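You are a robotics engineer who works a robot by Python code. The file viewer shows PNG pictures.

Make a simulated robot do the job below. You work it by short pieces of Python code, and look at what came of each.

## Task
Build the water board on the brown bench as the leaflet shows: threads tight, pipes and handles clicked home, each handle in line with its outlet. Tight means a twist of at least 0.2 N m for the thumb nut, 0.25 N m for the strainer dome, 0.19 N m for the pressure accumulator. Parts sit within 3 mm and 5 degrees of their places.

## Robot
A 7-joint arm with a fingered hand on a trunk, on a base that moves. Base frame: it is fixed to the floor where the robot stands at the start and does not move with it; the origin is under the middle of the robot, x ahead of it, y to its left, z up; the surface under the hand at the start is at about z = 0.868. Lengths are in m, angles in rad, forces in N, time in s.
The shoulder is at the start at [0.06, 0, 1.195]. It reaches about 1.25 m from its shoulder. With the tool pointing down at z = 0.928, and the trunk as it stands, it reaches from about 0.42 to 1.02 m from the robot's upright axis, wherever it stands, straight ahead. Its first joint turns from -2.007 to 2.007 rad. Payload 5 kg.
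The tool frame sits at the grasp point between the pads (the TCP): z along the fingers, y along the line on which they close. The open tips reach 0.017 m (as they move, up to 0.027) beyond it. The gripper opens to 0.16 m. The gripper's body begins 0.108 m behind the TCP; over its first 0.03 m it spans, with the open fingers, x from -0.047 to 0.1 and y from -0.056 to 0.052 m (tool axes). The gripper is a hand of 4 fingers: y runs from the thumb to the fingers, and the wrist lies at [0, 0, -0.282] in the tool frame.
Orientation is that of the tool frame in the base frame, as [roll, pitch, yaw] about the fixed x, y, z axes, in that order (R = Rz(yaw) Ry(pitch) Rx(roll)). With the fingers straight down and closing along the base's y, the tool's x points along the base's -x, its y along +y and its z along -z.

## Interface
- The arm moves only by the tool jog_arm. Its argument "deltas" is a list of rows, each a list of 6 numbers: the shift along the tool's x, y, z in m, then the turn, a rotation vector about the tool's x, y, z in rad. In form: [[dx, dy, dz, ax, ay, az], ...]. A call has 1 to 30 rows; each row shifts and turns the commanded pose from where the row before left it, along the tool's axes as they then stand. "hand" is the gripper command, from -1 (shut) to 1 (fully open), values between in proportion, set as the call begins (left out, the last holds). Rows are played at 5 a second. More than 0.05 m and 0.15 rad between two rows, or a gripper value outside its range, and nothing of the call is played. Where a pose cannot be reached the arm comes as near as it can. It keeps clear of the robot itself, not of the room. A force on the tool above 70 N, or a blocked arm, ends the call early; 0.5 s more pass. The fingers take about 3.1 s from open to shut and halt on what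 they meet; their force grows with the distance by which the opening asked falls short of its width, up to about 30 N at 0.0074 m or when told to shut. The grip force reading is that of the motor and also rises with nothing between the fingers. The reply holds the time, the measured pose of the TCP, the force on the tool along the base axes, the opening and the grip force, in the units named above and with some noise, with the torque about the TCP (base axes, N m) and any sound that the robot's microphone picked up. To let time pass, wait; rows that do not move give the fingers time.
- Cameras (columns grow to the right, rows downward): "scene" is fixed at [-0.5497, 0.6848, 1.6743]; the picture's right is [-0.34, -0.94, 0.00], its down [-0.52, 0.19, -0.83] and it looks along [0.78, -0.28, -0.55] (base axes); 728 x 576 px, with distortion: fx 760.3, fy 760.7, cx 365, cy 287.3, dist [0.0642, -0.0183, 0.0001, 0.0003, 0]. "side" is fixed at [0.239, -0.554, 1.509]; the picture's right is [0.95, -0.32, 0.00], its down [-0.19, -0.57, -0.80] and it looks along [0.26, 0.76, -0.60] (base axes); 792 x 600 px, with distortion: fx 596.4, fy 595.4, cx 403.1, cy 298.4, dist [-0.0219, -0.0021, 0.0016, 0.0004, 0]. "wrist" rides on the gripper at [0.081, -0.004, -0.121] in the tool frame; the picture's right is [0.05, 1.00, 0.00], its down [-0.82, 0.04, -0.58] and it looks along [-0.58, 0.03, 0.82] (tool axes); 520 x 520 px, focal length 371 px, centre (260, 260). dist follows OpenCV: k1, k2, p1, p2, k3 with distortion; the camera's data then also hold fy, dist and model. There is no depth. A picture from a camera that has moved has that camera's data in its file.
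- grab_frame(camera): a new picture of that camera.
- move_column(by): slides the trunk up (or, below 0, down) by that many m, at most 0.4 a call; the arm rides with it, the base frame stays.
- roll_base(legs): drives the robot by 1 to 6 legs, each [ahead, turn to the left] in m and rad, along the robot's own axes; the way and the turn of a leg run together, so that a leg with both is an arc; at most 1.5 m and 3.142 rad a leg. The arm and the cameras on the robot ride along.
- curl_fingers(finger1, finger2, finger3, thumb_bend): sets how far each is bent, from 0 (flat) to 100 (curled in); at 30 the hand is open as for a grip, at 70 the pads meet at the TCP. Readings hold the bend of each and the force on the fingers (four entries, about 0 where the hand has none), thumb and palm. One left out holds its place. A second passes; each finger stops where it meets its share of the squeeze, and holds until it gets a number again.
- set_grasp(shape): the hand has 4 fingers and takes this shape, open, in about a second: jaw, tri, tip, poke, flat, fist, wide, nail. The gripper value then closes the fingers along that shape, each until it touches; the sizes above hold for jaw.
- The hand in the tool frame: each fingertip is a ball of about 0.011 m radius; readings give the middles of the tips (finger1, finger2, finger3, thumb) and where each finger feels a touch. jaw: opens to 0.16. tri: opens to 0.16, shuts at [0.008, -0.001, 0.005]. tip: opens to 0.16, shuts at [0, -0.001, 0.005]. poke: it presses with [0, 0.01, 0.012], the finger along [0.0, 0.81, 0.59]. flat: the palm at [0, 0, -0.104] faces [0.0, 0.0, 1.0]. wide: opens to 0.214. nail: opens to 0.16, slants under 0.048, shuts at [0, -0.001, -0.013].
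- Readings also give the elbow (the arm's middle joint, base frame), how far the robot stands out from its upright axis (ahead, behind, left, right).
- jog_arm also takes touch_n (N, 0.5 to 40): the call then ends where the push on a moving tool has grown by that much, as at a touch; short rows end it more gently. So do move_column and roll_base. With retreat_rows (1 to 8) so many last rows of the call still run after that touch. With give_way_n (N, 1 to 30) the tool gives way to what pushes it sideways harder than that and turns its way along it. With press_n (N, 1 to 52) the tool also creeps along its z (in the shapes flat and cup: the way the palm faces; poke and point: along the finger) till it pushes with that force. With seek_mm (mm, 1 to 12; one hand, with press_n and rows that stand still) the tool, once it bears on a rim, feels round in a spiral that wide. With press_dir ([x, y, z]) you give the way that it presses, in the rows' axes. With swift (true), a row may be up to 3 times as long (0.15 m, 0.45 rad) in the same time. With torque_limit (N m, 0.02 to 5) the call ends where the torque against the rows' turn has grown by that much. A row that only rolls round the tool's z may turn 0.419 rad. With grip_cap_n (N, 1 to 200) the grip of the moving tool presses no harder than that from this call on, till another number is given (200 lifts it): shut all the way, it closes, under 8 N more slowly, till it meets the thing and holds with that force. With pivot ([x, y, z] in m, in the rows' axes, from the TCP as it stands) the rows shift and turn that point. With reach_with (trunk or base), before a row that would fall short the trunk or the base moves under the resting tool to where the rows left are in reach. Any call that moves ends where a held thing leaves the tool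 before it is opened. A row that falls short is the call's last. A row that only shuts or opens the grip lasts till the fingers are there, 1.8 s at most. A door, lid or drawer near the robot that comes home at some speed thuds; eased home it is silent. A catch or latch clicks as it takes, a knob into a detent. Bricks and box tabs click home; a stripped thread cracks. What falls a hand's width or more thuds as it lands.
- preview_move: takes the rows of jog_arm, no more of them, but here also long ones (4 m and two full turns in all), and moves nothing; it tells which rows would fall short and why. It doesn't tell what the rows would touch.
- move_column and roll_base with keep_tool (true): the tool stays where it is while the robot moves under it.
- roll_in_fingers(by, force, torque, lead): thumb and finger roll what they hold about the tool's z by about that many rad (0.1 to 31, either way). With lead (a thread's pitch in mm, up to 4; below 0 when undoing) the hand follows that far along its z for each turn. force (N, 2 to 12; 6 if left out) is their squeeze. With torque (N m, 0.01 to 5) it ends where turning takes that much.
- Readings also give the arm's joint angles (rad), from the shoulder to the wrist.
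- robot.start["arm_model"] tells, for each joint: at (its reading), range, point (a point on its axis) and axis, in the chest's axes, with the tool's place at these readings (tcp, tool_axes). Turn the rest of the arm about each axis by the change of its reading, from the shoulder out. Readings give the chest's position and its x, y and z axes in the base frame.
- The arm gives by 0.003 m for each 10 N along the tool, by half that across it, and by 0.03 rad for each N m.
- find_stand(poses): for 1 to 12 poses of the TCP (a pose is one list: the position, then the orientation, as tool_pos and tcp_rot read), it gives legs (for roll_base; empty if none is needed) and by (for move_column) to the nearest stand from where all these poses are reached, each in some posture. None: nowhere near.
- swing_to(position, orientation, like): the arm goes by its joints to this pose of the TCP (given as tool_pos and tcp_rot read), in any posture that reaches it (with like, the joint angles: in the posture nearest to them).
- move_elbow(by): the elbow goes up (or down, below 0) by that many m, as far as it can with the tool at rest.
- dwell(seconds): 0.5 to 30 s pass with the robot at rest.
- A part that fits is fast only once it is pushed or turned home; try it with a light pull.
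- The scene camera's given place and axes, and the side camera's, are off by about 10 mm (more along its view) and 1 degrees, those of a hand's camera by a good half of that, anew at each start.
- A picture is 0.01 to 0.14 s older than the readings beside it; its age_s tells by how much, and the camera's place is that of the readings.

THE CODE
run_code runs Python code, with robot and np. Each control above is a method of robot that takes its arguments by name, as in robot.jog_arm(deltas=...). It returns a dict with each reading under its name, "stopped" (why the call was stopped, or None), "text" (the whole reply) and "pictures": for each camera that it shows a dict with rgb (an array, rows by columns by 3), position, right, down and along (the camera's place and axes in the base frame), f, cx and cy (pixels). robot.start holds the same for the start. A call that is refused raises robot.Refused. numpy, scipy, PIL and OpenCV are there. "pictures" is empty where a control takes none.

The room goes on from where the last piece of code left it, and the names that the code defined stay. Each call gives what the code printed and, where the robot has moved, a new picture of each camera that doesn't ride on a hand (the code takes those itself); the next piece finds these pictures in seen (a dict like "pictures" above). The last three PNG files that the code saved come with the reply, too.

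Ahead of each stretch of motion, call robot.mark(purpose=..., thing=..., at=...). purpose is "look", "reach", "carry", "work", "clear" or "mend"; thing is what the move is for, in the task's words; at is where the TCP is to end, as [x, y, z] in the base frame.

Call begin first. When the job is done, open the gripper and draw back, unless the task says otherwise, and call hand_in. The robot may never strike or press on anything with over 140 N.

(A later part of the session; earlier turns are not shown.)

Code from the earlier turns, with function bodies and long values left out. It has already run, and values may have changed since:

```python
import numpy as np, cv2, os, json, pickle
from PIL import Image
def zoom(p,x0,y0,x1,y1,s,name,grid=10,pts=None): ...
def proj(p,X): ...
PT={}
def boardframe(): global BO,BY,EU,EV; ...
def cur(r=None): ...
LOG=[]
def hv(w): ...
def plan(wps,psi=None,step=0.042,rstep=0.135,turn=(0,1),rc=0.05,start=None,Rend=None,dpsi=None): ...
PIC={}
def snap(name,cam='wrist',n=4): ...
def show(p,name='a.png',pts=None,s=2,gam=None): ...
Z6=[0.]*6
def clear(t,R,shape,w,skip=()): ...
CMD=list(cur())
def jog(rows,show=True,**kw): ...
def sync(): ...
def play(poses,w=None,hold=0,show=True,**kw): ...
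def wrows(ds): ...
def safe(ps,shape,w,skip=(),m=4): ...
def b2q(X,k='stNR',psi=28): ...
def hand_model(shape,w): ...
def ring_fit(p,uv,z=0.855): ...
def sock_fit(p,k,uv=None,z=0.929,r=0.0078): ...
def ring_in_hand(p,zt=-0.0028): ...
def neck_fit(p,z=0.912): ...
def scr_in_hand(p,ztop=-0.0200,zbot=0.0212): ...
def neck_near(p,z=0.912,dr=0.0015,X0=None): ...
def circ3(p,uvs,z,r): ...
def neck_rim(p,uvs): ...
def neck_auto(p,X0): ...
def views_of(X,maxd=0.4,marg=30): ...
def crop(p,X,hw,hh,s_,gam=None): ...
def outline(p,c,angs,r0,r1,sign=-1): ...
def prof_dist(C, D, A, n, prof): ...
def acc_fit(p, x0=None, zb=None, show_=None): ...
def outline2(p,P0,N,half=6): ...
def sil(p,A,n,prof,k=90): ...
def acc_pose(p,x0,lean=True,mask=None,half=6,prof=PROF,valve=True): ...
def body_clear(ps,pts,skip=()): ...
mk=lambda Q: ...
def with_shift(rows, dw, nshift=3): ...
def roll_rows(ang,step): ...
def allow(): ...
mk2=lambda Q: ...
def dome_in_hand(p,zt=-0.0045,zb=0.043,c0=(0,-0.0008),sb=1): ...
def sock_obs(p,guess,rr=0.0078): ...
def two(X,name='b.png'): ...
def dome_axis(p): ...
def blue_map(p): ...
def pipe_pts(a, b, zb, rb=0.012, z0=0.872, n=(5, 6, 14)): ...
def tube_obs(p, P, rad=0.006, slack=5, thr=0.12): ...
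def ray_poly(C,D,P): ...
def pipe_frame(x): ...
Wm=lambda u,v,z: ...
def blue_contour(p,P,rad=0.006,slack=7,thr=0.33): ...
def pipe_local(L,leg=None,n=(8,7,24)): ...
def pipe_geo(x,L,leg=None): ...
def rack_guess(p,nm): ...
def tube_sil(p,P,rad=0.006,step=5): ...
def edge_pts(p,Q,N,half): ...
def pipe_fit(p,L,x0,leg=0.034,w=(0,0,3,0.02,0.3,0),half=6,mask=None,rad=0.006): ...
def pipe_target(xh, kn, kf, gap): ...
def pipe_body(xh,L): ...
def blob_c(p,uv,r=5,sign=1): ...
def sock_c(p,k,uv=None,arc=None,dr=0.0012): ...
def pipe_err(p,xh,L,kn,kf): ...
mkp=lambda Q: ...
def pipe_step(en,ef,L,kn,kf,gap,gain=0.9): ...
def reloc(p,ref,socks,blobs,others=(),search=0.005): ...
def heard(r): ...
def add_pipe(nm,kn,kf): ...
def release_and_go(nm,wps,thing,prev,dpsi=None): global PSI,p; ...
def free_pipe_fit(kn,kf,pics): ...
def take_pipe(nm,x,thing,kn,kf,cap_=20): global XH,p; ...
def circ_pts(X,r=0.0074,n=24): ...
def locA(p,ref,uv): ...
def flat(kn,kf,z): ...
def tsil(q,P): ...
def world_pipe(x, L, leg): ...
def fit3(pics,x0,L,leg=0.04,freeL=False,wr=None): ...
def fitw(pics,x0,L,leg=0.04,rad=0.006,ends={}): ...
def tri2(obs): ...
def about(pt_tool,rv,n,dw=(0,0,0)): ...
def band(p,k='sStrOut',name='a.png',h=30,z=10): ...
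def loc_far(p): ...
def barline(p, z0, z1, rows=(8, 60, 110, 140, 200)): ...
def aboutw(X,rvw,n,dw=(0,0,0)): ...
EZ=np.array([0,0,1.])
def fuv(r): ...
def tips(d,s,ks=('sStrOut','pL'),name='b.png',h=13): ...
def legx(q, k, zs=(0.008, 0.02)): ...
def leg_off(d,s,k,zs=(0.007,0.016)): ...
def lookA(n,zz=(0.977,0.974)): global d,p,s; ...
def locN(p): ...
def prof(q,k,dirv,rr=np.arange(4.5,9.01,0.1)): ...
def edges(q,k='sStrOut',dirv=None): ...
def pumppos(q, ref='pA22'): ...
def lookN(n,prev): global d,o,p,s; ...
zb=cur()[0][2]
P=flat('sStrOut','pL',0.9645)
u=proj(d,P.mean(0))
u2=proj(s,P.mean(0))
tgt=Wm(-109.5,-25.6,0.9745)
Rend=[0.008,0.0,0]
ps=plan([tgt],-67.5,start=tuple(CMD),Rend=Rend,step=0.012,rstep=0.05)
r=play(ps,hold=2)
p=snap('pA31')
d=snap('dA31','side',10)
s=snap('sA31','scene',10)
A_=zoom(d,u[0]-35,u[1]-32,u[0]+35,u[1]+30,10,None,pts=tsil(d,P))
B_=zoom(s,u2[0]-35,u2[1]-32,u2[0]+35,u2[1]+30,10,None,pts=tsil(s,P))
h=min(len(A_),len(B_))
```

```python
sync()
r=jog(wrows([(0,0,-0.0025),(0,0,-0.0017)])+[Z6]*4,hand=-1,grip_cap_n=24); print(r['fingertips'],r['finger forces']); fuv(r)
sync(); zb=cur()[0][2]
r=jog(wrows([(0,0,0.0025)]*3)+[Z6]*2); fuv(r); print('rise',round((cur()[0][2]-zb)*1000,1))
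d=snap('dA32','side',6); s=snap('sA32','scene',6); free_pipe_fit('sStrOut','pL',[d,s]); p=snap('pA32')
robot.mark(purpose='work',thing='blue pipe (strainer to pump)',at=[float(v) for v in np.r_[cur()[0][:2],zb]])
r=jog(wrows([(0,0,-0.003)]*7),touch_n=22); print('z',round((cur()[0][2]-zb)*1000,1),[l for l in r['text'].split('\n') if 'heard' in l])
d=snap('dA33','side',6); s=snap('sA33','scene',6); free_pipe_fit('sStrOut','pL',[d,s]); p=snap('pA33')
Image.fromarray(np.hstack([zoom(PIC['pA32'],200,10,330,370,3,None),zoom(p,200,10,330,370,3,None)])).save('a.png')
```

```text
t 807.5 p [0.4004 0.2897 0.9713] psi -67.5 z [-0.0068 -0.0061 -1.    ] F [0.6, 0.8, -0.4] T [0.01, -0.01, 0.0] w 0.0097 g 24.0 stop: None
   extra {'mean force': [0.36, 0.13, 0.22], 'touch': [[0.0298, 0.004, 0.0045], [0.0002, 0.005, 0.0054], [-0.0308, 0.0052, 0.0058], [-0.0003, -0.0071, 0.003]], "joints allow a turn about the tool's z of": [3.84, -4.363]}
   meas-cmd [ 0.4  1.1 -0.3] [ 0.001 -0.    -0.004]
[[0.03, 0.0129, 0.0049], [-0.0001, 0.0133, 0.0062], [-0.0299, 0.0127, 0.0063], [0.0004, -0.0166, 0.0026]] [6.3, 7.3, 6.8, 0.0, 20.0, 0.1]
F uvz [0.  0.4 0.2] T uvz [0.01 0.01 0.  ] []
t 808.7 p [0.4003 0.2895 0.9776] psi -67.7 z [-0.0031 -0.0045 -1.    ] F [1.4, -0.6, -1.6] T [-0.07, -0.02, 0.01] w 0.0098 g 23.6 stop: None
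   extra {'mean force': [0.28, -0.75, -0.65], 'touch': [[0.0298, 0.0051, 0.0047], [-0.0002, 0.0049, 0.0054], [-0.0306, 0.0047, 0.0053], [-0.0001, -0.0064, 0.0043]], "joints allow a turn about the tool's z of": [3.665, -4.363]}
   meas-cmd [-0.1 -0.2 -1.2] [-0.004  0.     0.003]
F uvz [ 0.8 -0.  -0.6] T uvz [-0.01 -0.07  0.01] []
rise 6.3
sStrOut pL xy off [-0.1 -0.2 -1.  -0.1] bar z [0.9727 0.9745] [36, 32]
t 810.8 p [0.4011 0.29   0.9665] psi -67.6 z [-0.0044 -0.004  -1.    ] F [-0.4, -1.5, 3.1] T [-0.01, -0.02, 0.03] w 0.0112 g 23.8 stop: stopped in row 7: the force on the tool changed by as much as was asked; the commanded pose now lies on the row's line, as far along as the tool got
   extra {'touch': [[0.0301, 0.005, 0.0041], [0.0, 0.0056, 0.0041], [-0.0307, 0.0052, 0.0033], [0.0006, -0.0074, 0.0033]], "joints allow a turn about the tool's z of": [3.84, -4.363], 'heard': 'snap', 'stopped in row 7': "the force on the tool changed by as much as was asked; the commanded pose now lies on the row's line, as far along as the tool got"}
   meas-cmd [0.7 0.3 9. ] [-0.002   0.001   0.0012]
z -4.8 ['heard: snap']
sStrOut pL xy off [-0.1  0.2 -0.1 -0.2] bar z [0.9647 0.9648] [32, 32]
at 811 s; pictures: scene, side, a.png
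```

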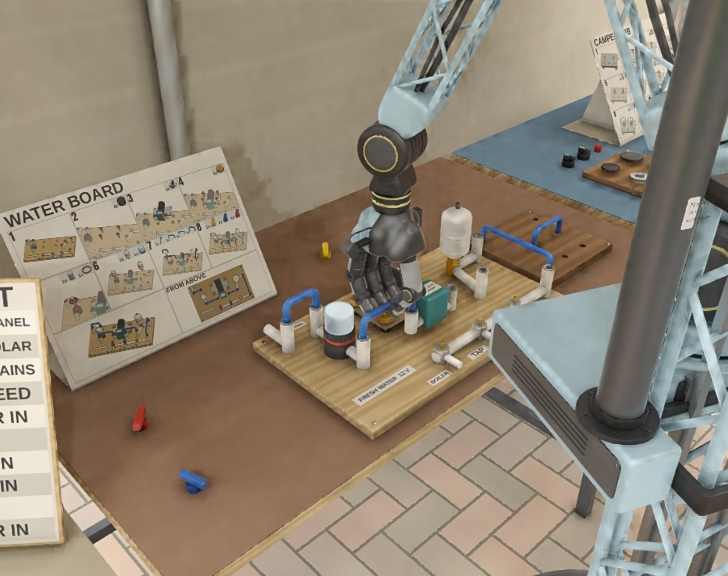

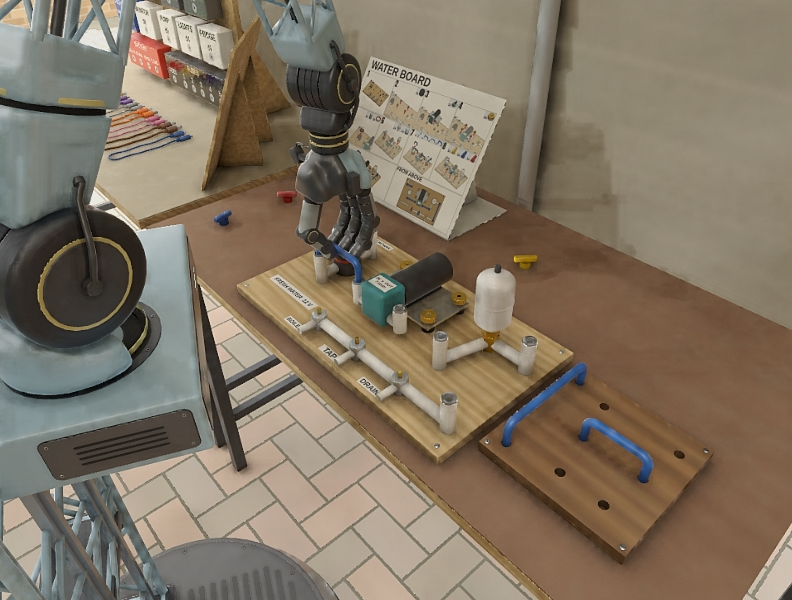

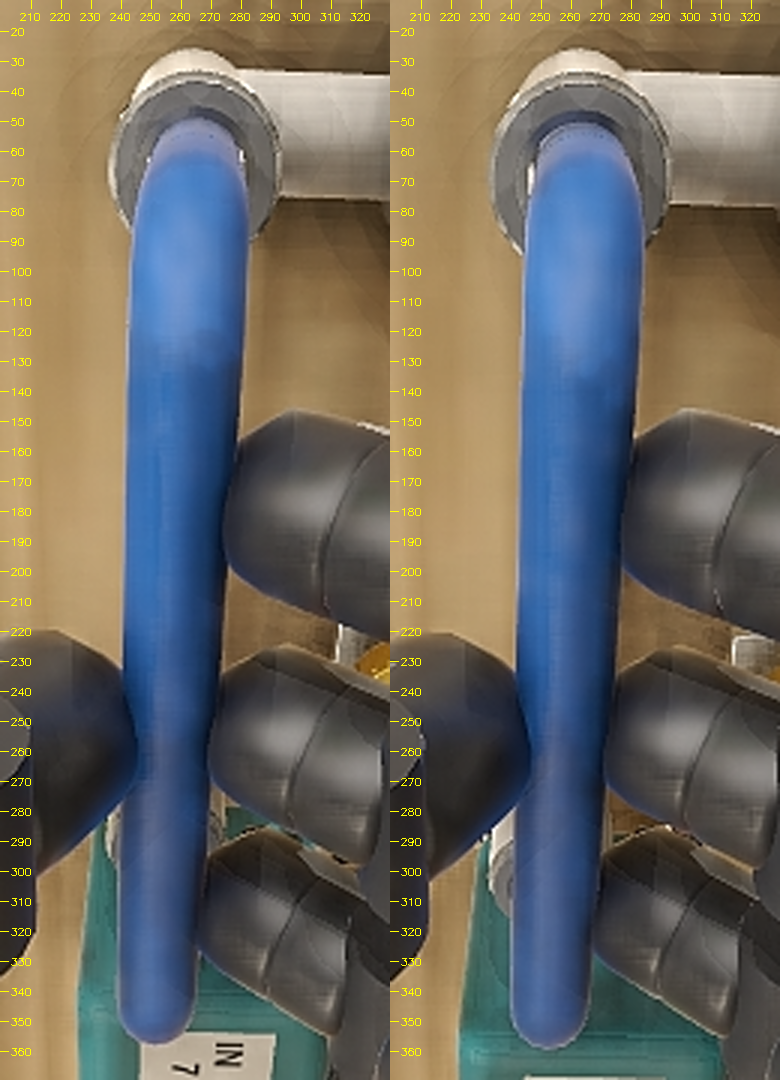

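```python
sync(); zb=cur()[0][2]
r=jog(wrows([(0,0,0.0014)]*3)+[Z6]*3); fuv(r); print('rise',round((cur()[0][2]-zb)*1000,1))
d=snap('dA34','side',6); s=snap('sA34','scene',6); free_pipe_fit('sStrOut','pL',[d,s])
```

```text
t 812.0 p [0.3998 0.2901 0.9707] psi -67.6 z [-0.0031 -0.0045 -1.    ] F [1.0, -0.6, -1.5] T [-0.02, -0.03, 0.02] w 0.0111 g 24.1 stop: None
   extra {'mean force': [1.15, -0.94, -0.69], 'touch': [[0.0305, 0.0051, 0.005], [0.0002, 0.0048, 0.0038], [-0.03, 0.0053, 0.0048], [-0.0002, -0.0069, 0.0035]], "joints allow a turn about the tool's z of": [3.84, -4.363], 'heard': 'pop'}
   meas-cmd [-1.3  0.1  0. ] [-0.001 -0.001 -0.001]
F uvz [ 1.3  0.7 -0.7] T uvz [ 0.02 -0.03  0.02] ['heard: pop']
rise 4.2
sStrOut pL xy off [-0.3 -0.2 -1.  -0.1] bar z [0.967  0.9679] [32, 32]
at 812 s; pictures: scene, side
```

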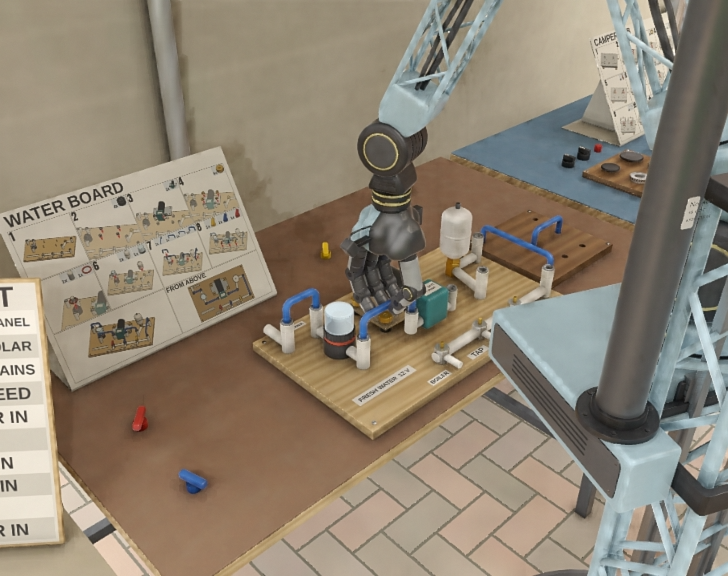

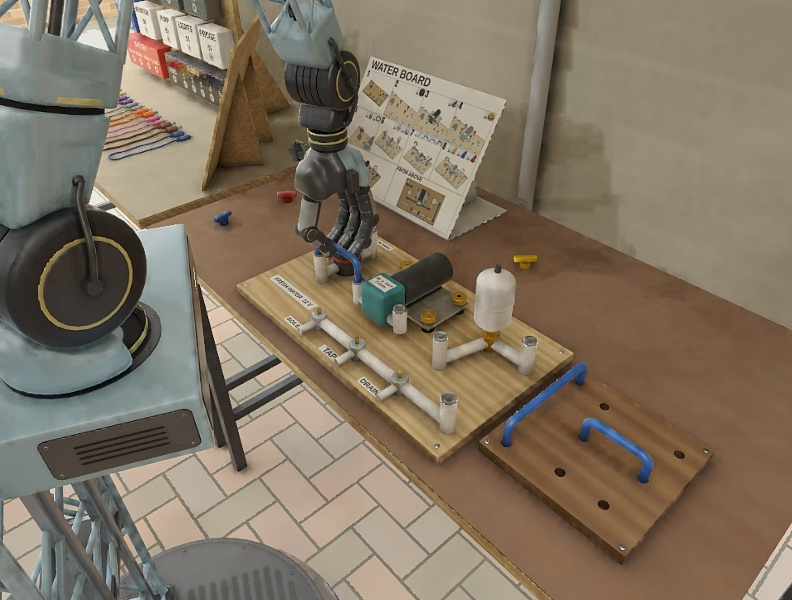

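```python
hs=lambda r:[l for l in r['text'].split('\n') if 'heard' in l]
robot.mark(purpose='mend',thing='blue pipe (strainer to pump)',at=[0.400,0.290,0.9675]); sync()
r=jog(wrows([(0,0,0.0025)]*2)+[Z6],show=False); print(cur()[0],hs(r))
d=snap('dA35','side',6); s=snap('sA35','scene',6); free_pipe_fit('sStrOut','pL',[d,s])
r=jog(wrows([(0,0,-0.003)]*3)+[Z6]*2,show=False); print(cur()[0],r['mean force'],hs(r))
for i in range(9):
    r=jog(wrows([(0,0,-0.0013)])+[Z6]*2,show=False); mf=np.array(r['mean force']); T=np.array(r['ft_torque'])
    print(i,cur()[0],'F uvz',np.round([mf@EU,mf@EV,mf[2]],1),'T',np.round([T@EU,T@EV,T[2]],2),r['gripper_width'],hs(r))
    snap('pA36_%d'%i)
    if mf[2]>28: break
d=snap('dA36','side',8); s=snap('sA36','scene',8); free_pipe_fit('sStrOut','pL',[d,s])
```

```text
[0.401  0.2899 0.9755] []
sStrOut pL xy off [-0.2  0.1 -0.7 -0.1] bar z [0.9716 0.9724] [32, 32]
[0.4017 0.2891 0.9678] [3.25, -1.81, 2.68] ['heard: snap']
0 [0.4017 0.289  0.9676] F uvz [2.  2.2 5.2] T [ 0.03 -0.03  0.  ] 0.0111 []
1 [0.4017 0.289  0.9673] F uvz [ 1.5  2.1 10.5] T [0.04 0.04 0.02] 0.0112 []
2 [0.4022 0.2879 0.9665] F uvz [ 3.1  0.5 11.5] T [-0.01  0.    0.01] 0.0115 []
3 [0.4022 0.2879 0.9662] F uvz [ 3.7 -0.2 14. ] T [ 0.05 -0.06 -0.02] 0.0116 []
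4 [0.4022 0.2879 0.966 ] F uvz [ 3.7 -0.1 16.5] T [0.03 0.02 0.02] 0.0115 []
5 [0.4007 0.2898 0.9658] F uvz [ 4.  -0.5 19.1] T [-0.   -0.01  0.03] 0.0116 []
6 [0.4005 0.2897 0.9654] F uvz [ 2.3  1.1 21.5] T [ 0.01 -0.    0.01] 0.0118 []
7 [0.4006 0.2898 0.9646] F uvz [ 3.5 -1.2 22.9] T [-0.06  0.02 -0.02] 0.0122 []
8 [0.4005 0.2903 0.9558] F uvz [-0.3 -1.1 -0.4] T [0.   0.03 0.02] 0.0054 ['heard: pop']
sStrOut pL xy off [-1.4  1.7  0.6 -0.3] bar z [0.9766 0.9715] [48, 28]
at 820 s; pictures: scene, side
```

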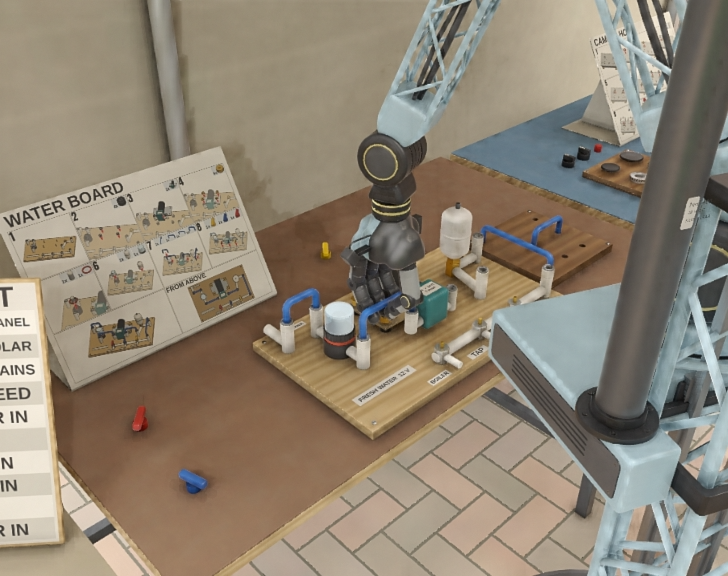

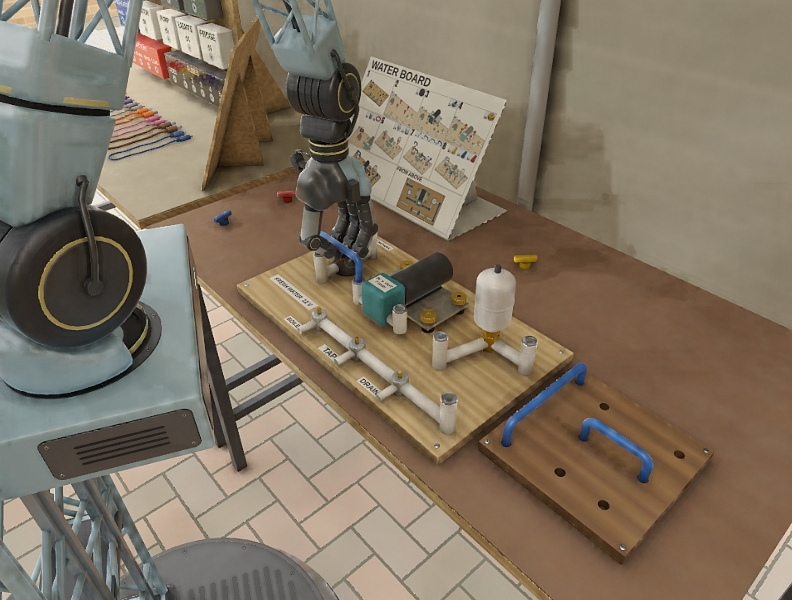

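```python
print(LOG[-1]['text'])
p=snap('pA37'); show(p,'a.png',pts=proj(p,circ_pts(PT['sStrOut'])))
d=snap('dA37','side',10); s=snap('sA37','scene',10)
A_=zoom(d,u[0]-35,u[1]-36,u[0]+35,u[1]+30,10,None,pts=tsil(d,P)); B_=zoom(s,u2[0]-35,u2[1]-36,u2[0]+35,u2[1]+30,10,None,pts=tsil(s,P)); h=min(len(A_),len(B_))
Image.fromarray(np.hstack([A_[:h],B_[:h]])).save('b.png'); Image.fromarray(np.vstack([tips(PIC['dA13'],PIC['sA13']),tips(d,s)])).save('c.png')
print(clear(cur()[0],cur()[1],'jaw',0.005,()),clear(cur()[0],cur()[1],'jaw',0.024,()))
```

```text
time: 820.5
tool_pos: [0.4005, 0.2903, 0.9558]
tcp_rot: [-3.135, 0.002, 1.961]
wrist_force: [-0.6, -0.6, -1.6]
mean force: [-1.1, -0.11, -0.39]
ft_torque: [0.03, 0.01, 0.02]
gripper_width: 0.0054
grip_force: 24.1
shape: jaw
bend: [73.0, 71.0, 73.0, 71.0]
finger forces: [1.5, 0.0, 2.0, 0.0, 0.0, 0.1]
fingertips: [[0.0299, 0.0039, 0.0029], [0.0005, 0.0102, 0.0044], [-0.0296, 0.0044, 0.0026], [-0.0002, -0.0073, -0.0015]]
touch: [[0.0305, 0.0062, -0.0098], -, [-0.0302, 0.0071, -0.0085], -]
joint angles: [-0.658, 0.386, 0.052, 2.351, -0.049, 0.412, 0.361]
elbow: [0.2376, 0.1403, 1.6424]
joints allow a turn about the tool's z of: [3.84, -4.363]
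trunk travel left (down, up): [-0.553, 0.437]
robot x, y, heading: [0.0013, 0.0024, -0.004]
stands out: [0.474, 0.31, 0.391, 0.35]
chest position: [0.0002, 0.0007, 1.1973]
chest axes: [[1.0, 0.0001, 0.0], [-0.0001, 1.0, -0.0002], [0.0, 0.0002, 1.0]]
heard: pop
(10.8, 'dome') (5.9, 'dome')
at 820 s; pictures: a.png, b.png, c.png
```

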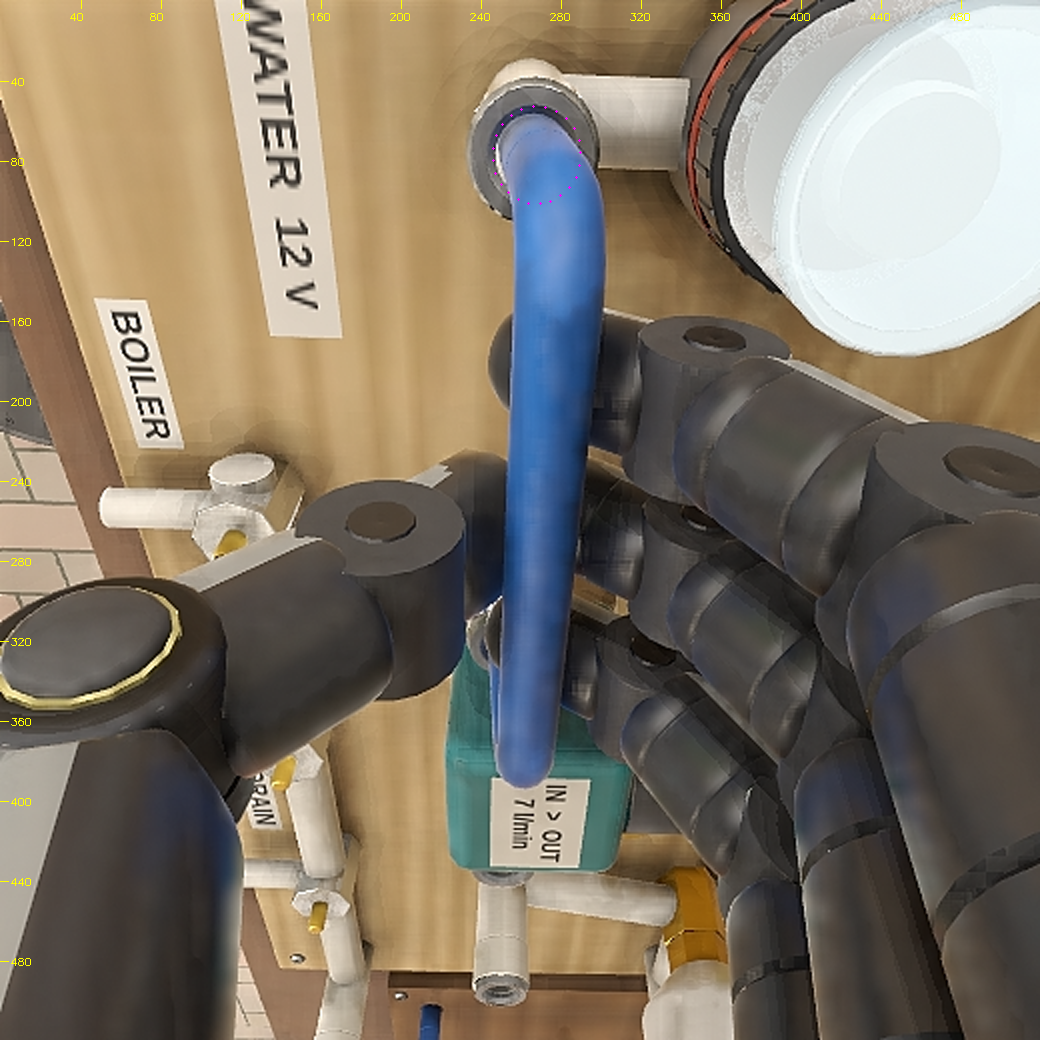

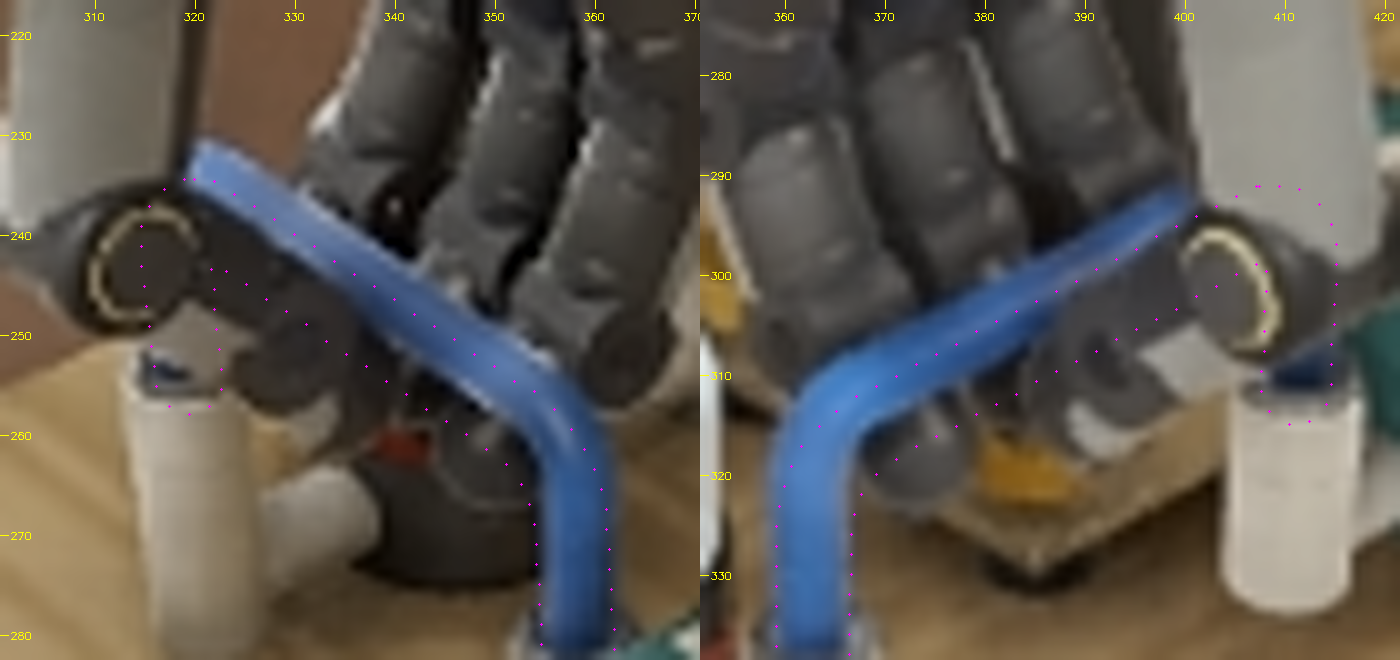

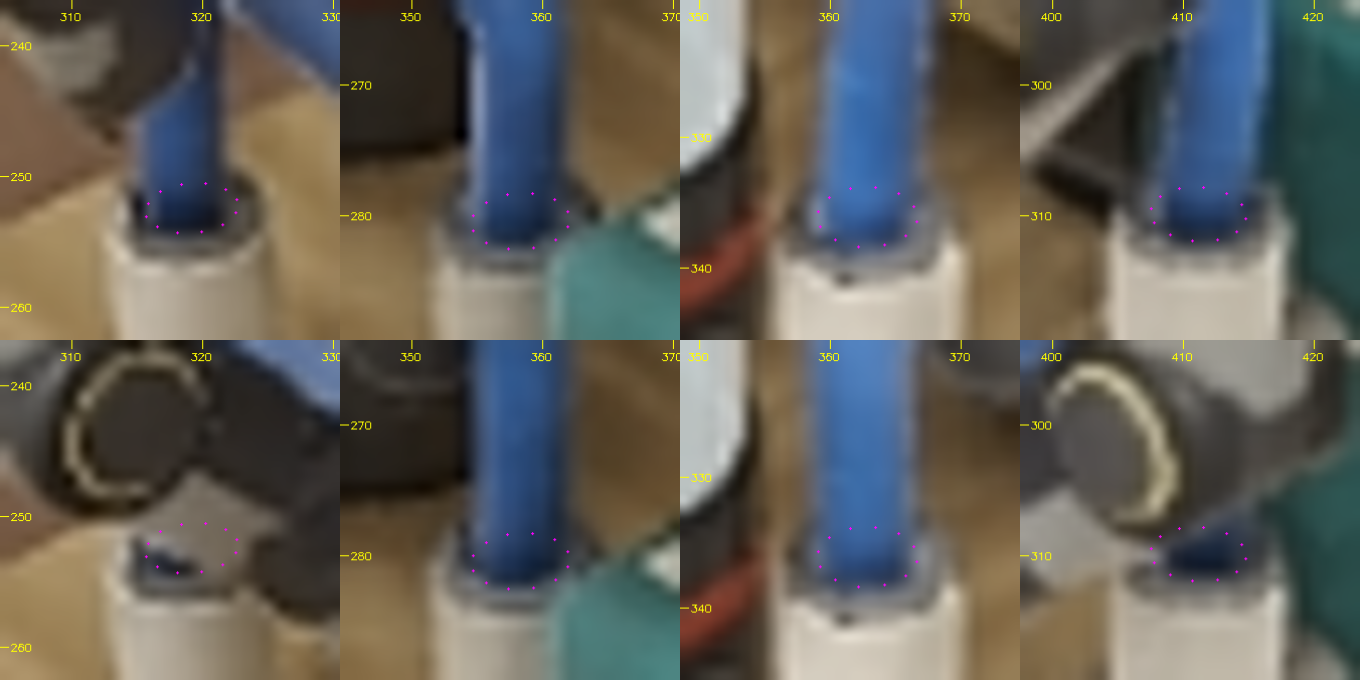

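```python
robot.mark(purpose='mend',thing='blue pipe (strainer to pump)',at=[0.4005,0.2900,0.9735]); sync()
r=jog([Z6]*4,hand=hv(0.025)); print(hs(r),r['fingertips'],r['finger forces'])
assert r['gripper_width']>0.02
d=snap('dA38','side',6); s=snap('sA38','scene',6); free_pipe_fit('sStrOut','pL',[d,s]); sync()
r=jog(wrows([(0,0,0.005),(0,0,0.008),(0,0,0.0047)])+[Z6]*2); print(hs(r))
p=snap('pA39'); d=snap('dA39','side',10); s=snap('sA39','scene',10); free_pipe_fit('sStrOut','pL',[d,s])
Image.fromarray(np.hstack([zoom(PIC['pA31'],200,10,330,370,3,None),zoom(p,200,10,330,370,3,None)])).save('a.png')
```

```text
t 822.4 p [0.4008 0.2905 0.9559] psi -67.6 z [-0.0072 -0.0051 -1.    ] F [0.4, -0.9, -0.9] T [0.01, 0.01, 0.04] w 0.0252 g 0.1 stop: None
   extra {'mean force': [-0.34, -0.09, -0.53], "joints allow a turn about the tool's z of": [3.84, -4.363]}
   meas-cmd [0.3 0.2 0.1] [ 0.002 -0.    -0.   ]
[] [[0.0302, 0.0223, 0.0063], [-0.0003, 0.023, 0.007], [-0.0298, 0.0229, 0.0055], [0.0006, -0.0256, 0.0034]] [0.0, 0.0, 0.0, 0.0, 0.0, 0.0]
sStrOut pL xy off [-0.1  0.5  0.1 -0.4] bar z [0.9732 0.9716] [42, 44]
t 823.5 p [0.3999 0.2893 0.9724] psi -67.6 z [-0.0072 -0.0051 -1.    ] F [0.5, 0.1, 0.2] T [0.01, 0.01, -0.02] w 0.0252 g 0.0 stop: None
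   extra {'mean force': [-0.58, 0.38, -0.36], "joints allow a turn about the tool's z of": [3.84, -4.363]}
   meas-cmd [-0.9 -1.2 -1.2] [0. 0. 0.]
[]
sStrOut pL xy off [ 0.3  0.4  0.3 -0.2] bar z [0.9735 0.9717] [46, 36]
at 824 s; pictures: scene, side, a.png
```

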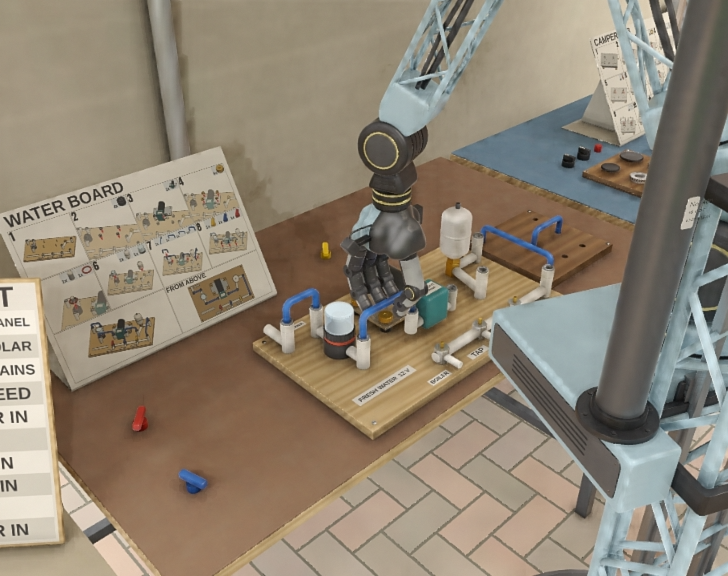

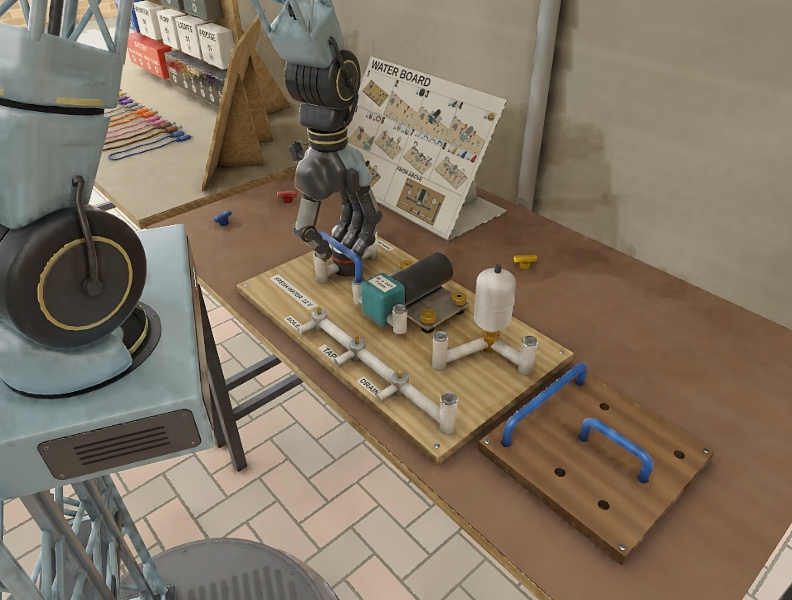

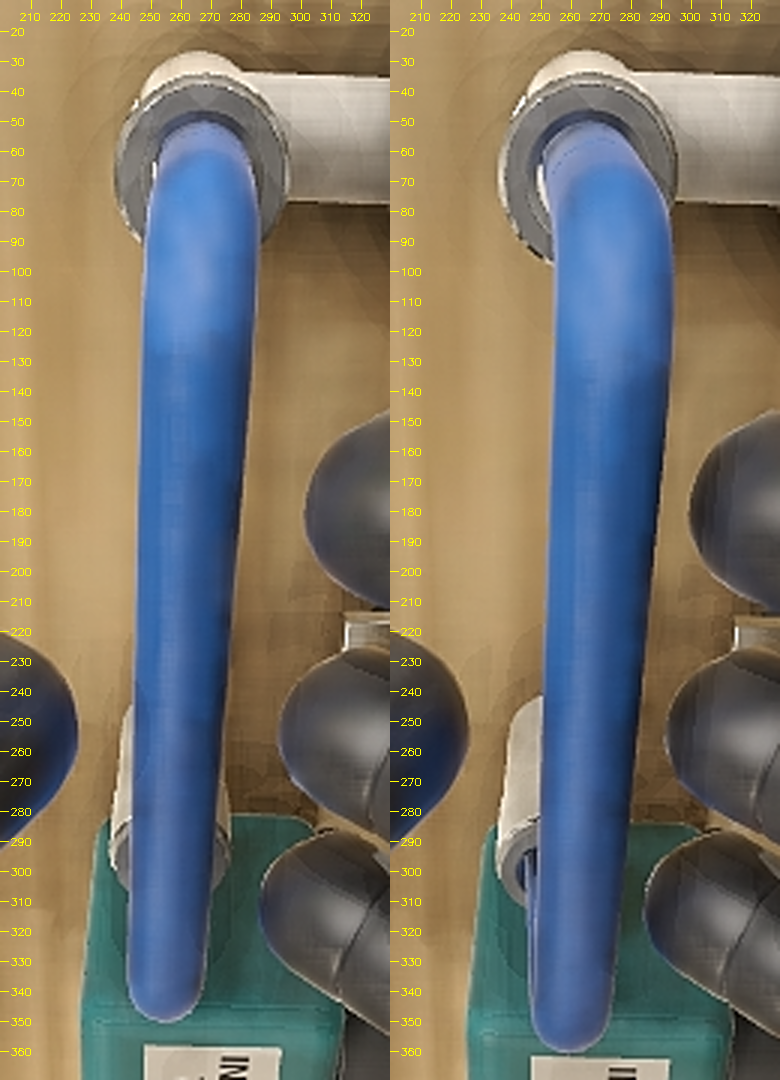

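```python
sync()
r=jog(wrows([(0,0,0.0045),(0,0,0.0022)])+[Z6]*5,hand=-1,grip_cap_n=20); print(r['fingertips'],r['finger forces']); fuv(r)
p=snap('pA40'); d=snap('dA40','side',6); s=snap('sA40','scene',6); free_pipe_fit('sStrOut','pL',[d,s])
robot.mark(purpose='work',thing='blue pipe (strainer to pump)',at=[0.400,0.290,0.972]); sync()
r=jog(wrows([(0,0,-0.002)]*7),touch_n=8); print(hs(r))
p=snap('pA41'); d=snap('dA41','side',6); s=snap('sA41','scene',6); free_pipe_fit('sStrOut','pL',[d,s])
Image.fromarray(np.hstack([zoom(PIC['pA40'],200,10,330,370,3,None),zoom(p,200,10,330,370,3,None)])).save('a.png')
```

```text
t 825.3 p [0.4019 0.2893 0.9796] psi -67.6 z [-0.0072 -0.0051 -1.    ] F [0.1, -0.1, 0.5] T [-0.02, -0.03, 0.03] w 0.0029 g 5.2 stop: None
   extra {'mean force': [0.29, 0.06, 0.85], 'touch': [[0.0296, 0.004, 0.0106], [0.0001, 0.0034, 0.0112], [-0.0302, 0.0053, 0.0103], [-0.0004, -0.0056, 0.0112]], "joints allow a turn about the tool's z of": [3.665, -4.363]}
   meas-cmd [2.  0.  0.5] [0. 0. 0.]
[[0.0295, 0.0125, 0.007], [-0.0001, 0.0116, 0.0054], [-0.0301, 0.0126, 0.0072], [-0.0002, -0.0138, 0.0043]] [1.8, 0.8, 2.1, 0.0, 3.8, 0.0]
F uvz [0.1 0.3 0.8] T uvz [ 0.02 -0.03  0.03] []
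sStrOut pL xy off [-0.5  0.5 -0.4 -0.5] bar z [0.9647 0.9677] [36, 40]
t 826.6 p [0.4006 0.2907 0.9777] psi -67.6 z [-0.0031 -0.0045 -1.    ] F [0.4, -0.5, 3.1] T [0.01, 0.0, 0.04] w 0.0029 g 4.6 stop: stopped in row 4: the force on the tool changed by as much as was asked; the commanded pose now lies on the row's line, as far along as the tool got
   extra {'touch': [[0.03, 0.0041, 0.0098], [0.0002, 0.0039, 0.0103], [-0.0304, 0.004, 0.01], [0.0002, -0.0056, 0.0096]], "joints allow a turn about the tool's z of": [3.665, -4.363], 'stopped in row 4': "the force on the tool changed by as much as was asked; the commanded pose now lies on the row's line, as far along as the tool got"}
   meas-cmd [-1.3  1.4 12.1] [-0.004 -0.001  0.   ]
[]
sStrOut pL xy off [-0.5  0.4 -0.4 -0.3] bar z [0.9643 0.9663] [36, 36]
at 827 s; pictures: scene, side, a.png
```

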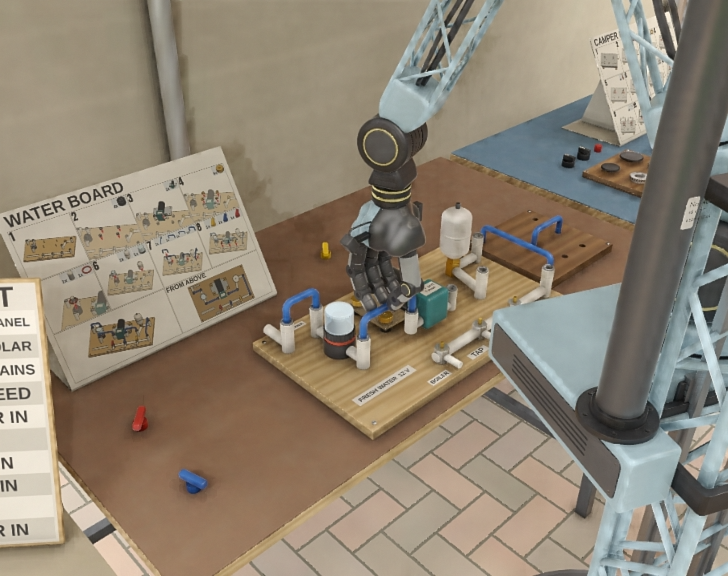

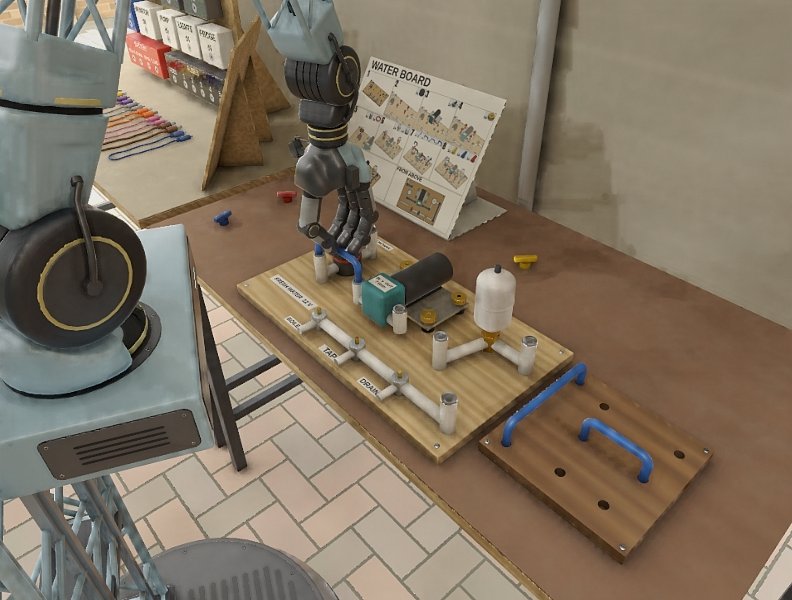

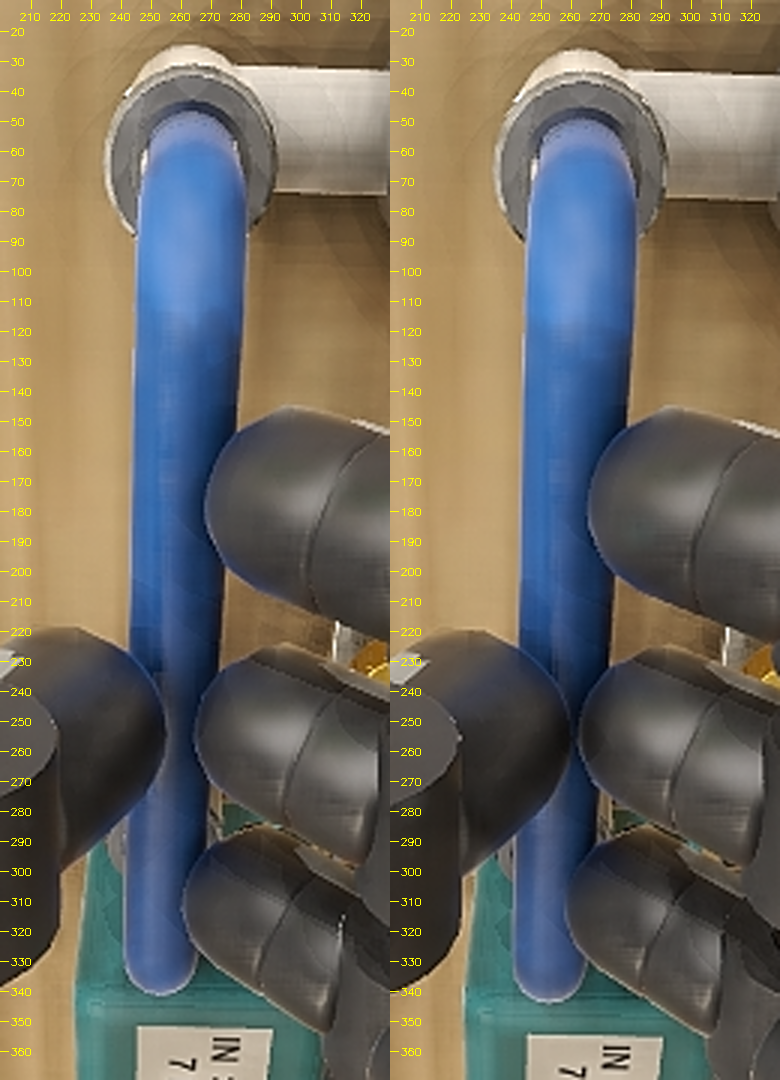

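```python
sync()
for i in range(4):
    r=jog(wrows([(0,0,-0.0015)])+[Z6]*2,show=False); mf=np.array(r['mean force']); T=np.array(r['ft_torque'])
    print(i,cur()[0],'F uvz',np.round([mf@EU,mf@EV,mf[2]],1),'T',np.round([T@EU,T@EV,T[2]],2),r['gripper_width'],r['touch'][1],hs(r))
    if hs(r) or mf[2]>15: break
p=snap('pA42'); d=snap('dA42','side',8); s=snap('sA42','scene',8); free_pipe_fit('sStrOut','pL',[d,s])
Image.fromarray(np.hstack([zoom(PIC['pA41'],200,10,330,370,3,None),zoom(p,200,10,330,370,3,None)])).save('a.png')
```

```text
0 [0.401  0.2903 0.9772] F uvz [-0.6  2.6  6.7] T [ 0.05 -0.01  0.03] 0.0029 [0.0001, 0.0043, 0.01] ['heard: snap']
sStrOut pL xy off [-0.4  0.2 -0.4 -0.6] bar z [0.9638 0.9662] [34, 40]
at 827 s; pictures: scene, side, a.png
```

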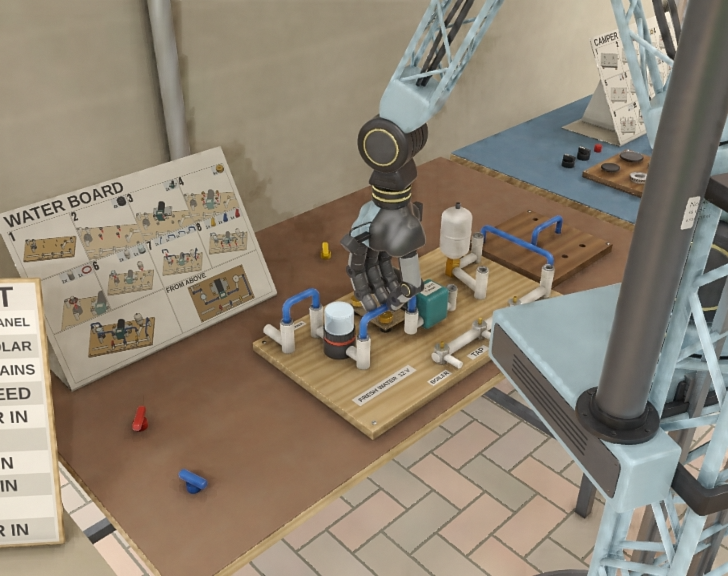

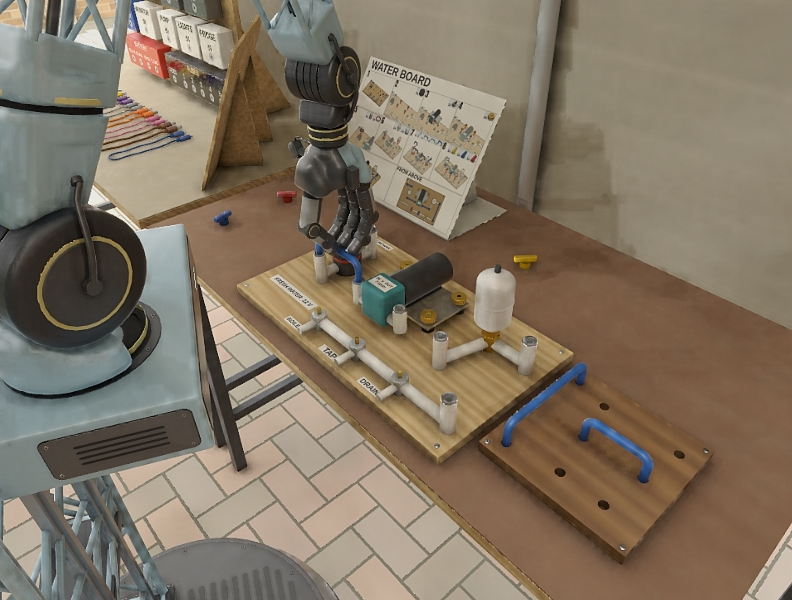

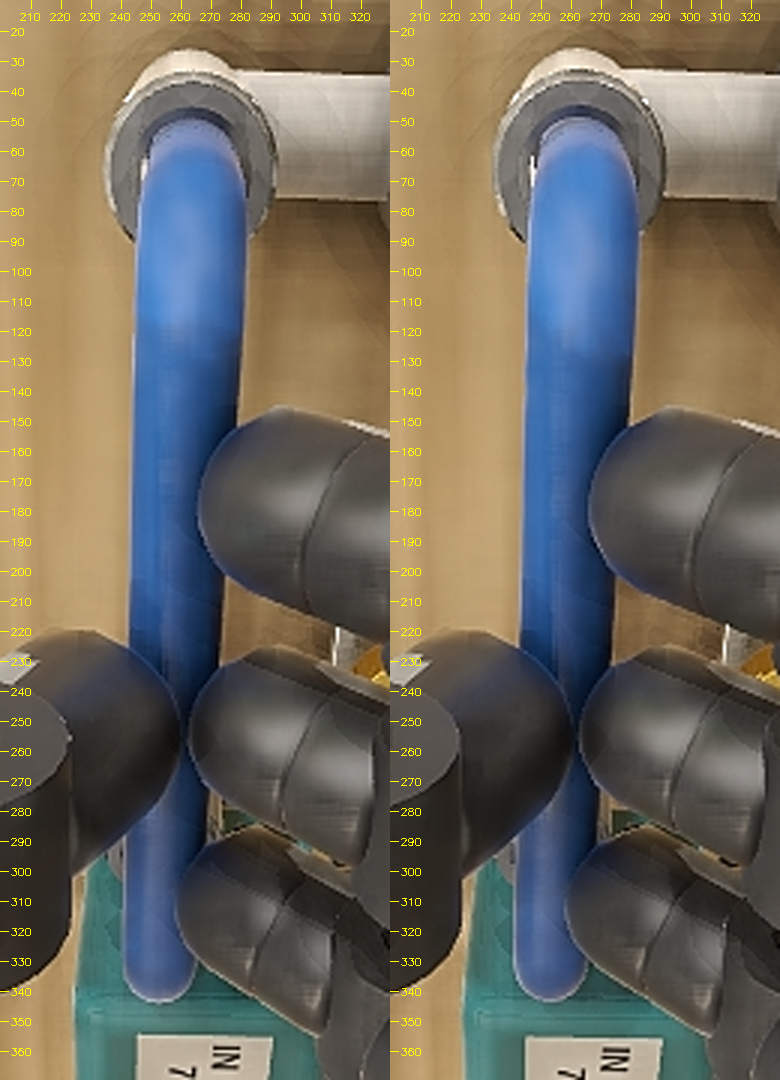

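```python
sync()
r=jog(wrows([(0,0,0.0015),(0,0,0),(0,0,0),(0,0,-0.003),(0,0,-0.003)])+[Z6],hand=hv(0.017)); print(hs(r)); fuv(r)
r=jog([Z6]*6,hand=-1,grip_cap_n=4); print(hs(r),r['fingertips'],r['finger forces']); fuv(r); sync(); zb=cur()[0][2]
for i in range(4):
    r=jog(wrows([(0,0,0.0009)])+[Z6]*2,show=False); mf=np.array(r['mean force'])
    print(i,round((cur()[0][2]-zb)*1000,1),'F uvz',np.round([mf@EU,mf@EV,mf[2]],1),r['gripper_width'],r['finger forces'],hs(r))
    if hs(r) or mf[2]<-2.3: break
d=snap('dA43','side',8); s=snap('sA43','scene',8); free_pipe_fit('sStrOut','pL',[d,s])
```

```text
t 828.8 p [0.401  0.2889 0.971 ] psi -67.6 z [-0.0057 -0.0034 -1.    ] F [-0.3, 0.8, 0.8] T [-0.03, -0.03, -0.01] w 0.0173 g 0.0 stop: None
   extra {"joints allow a turn about the tool's z of": [3.84, -4.363], 'heard': 'pop'}
   meas-cmd [ 0.  -1.4 -1.7] [ 0.004  0.002 -0.001]
['heard: pop']
Traceback (most recent call last):
  File "code315", line 2, in <module>
    r=jog(wrows([(0,0,0.0015),(0,0,0),(0,0,0),(0,0,-0.003),(0,0,-0.003)])+[Z6],hand=hv(0.017)); print(hs(r)); fuv(r)
                                                                                                              ~~~^^^
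  File "code292", line 8, in fuv
    mf=np.array(r['mean force']); T=np.array(r['ft_torque']); print('F uvz',np.round([mf@EU,mf@EV,mf[2]],1),'T uvz',np.round([T@EU,T@EV,T[2]],2),heard(r))
                ~^^^^^^^^^^^^^^
KeyError: 'mean force'
at 829 s; pictures: scene, side
```

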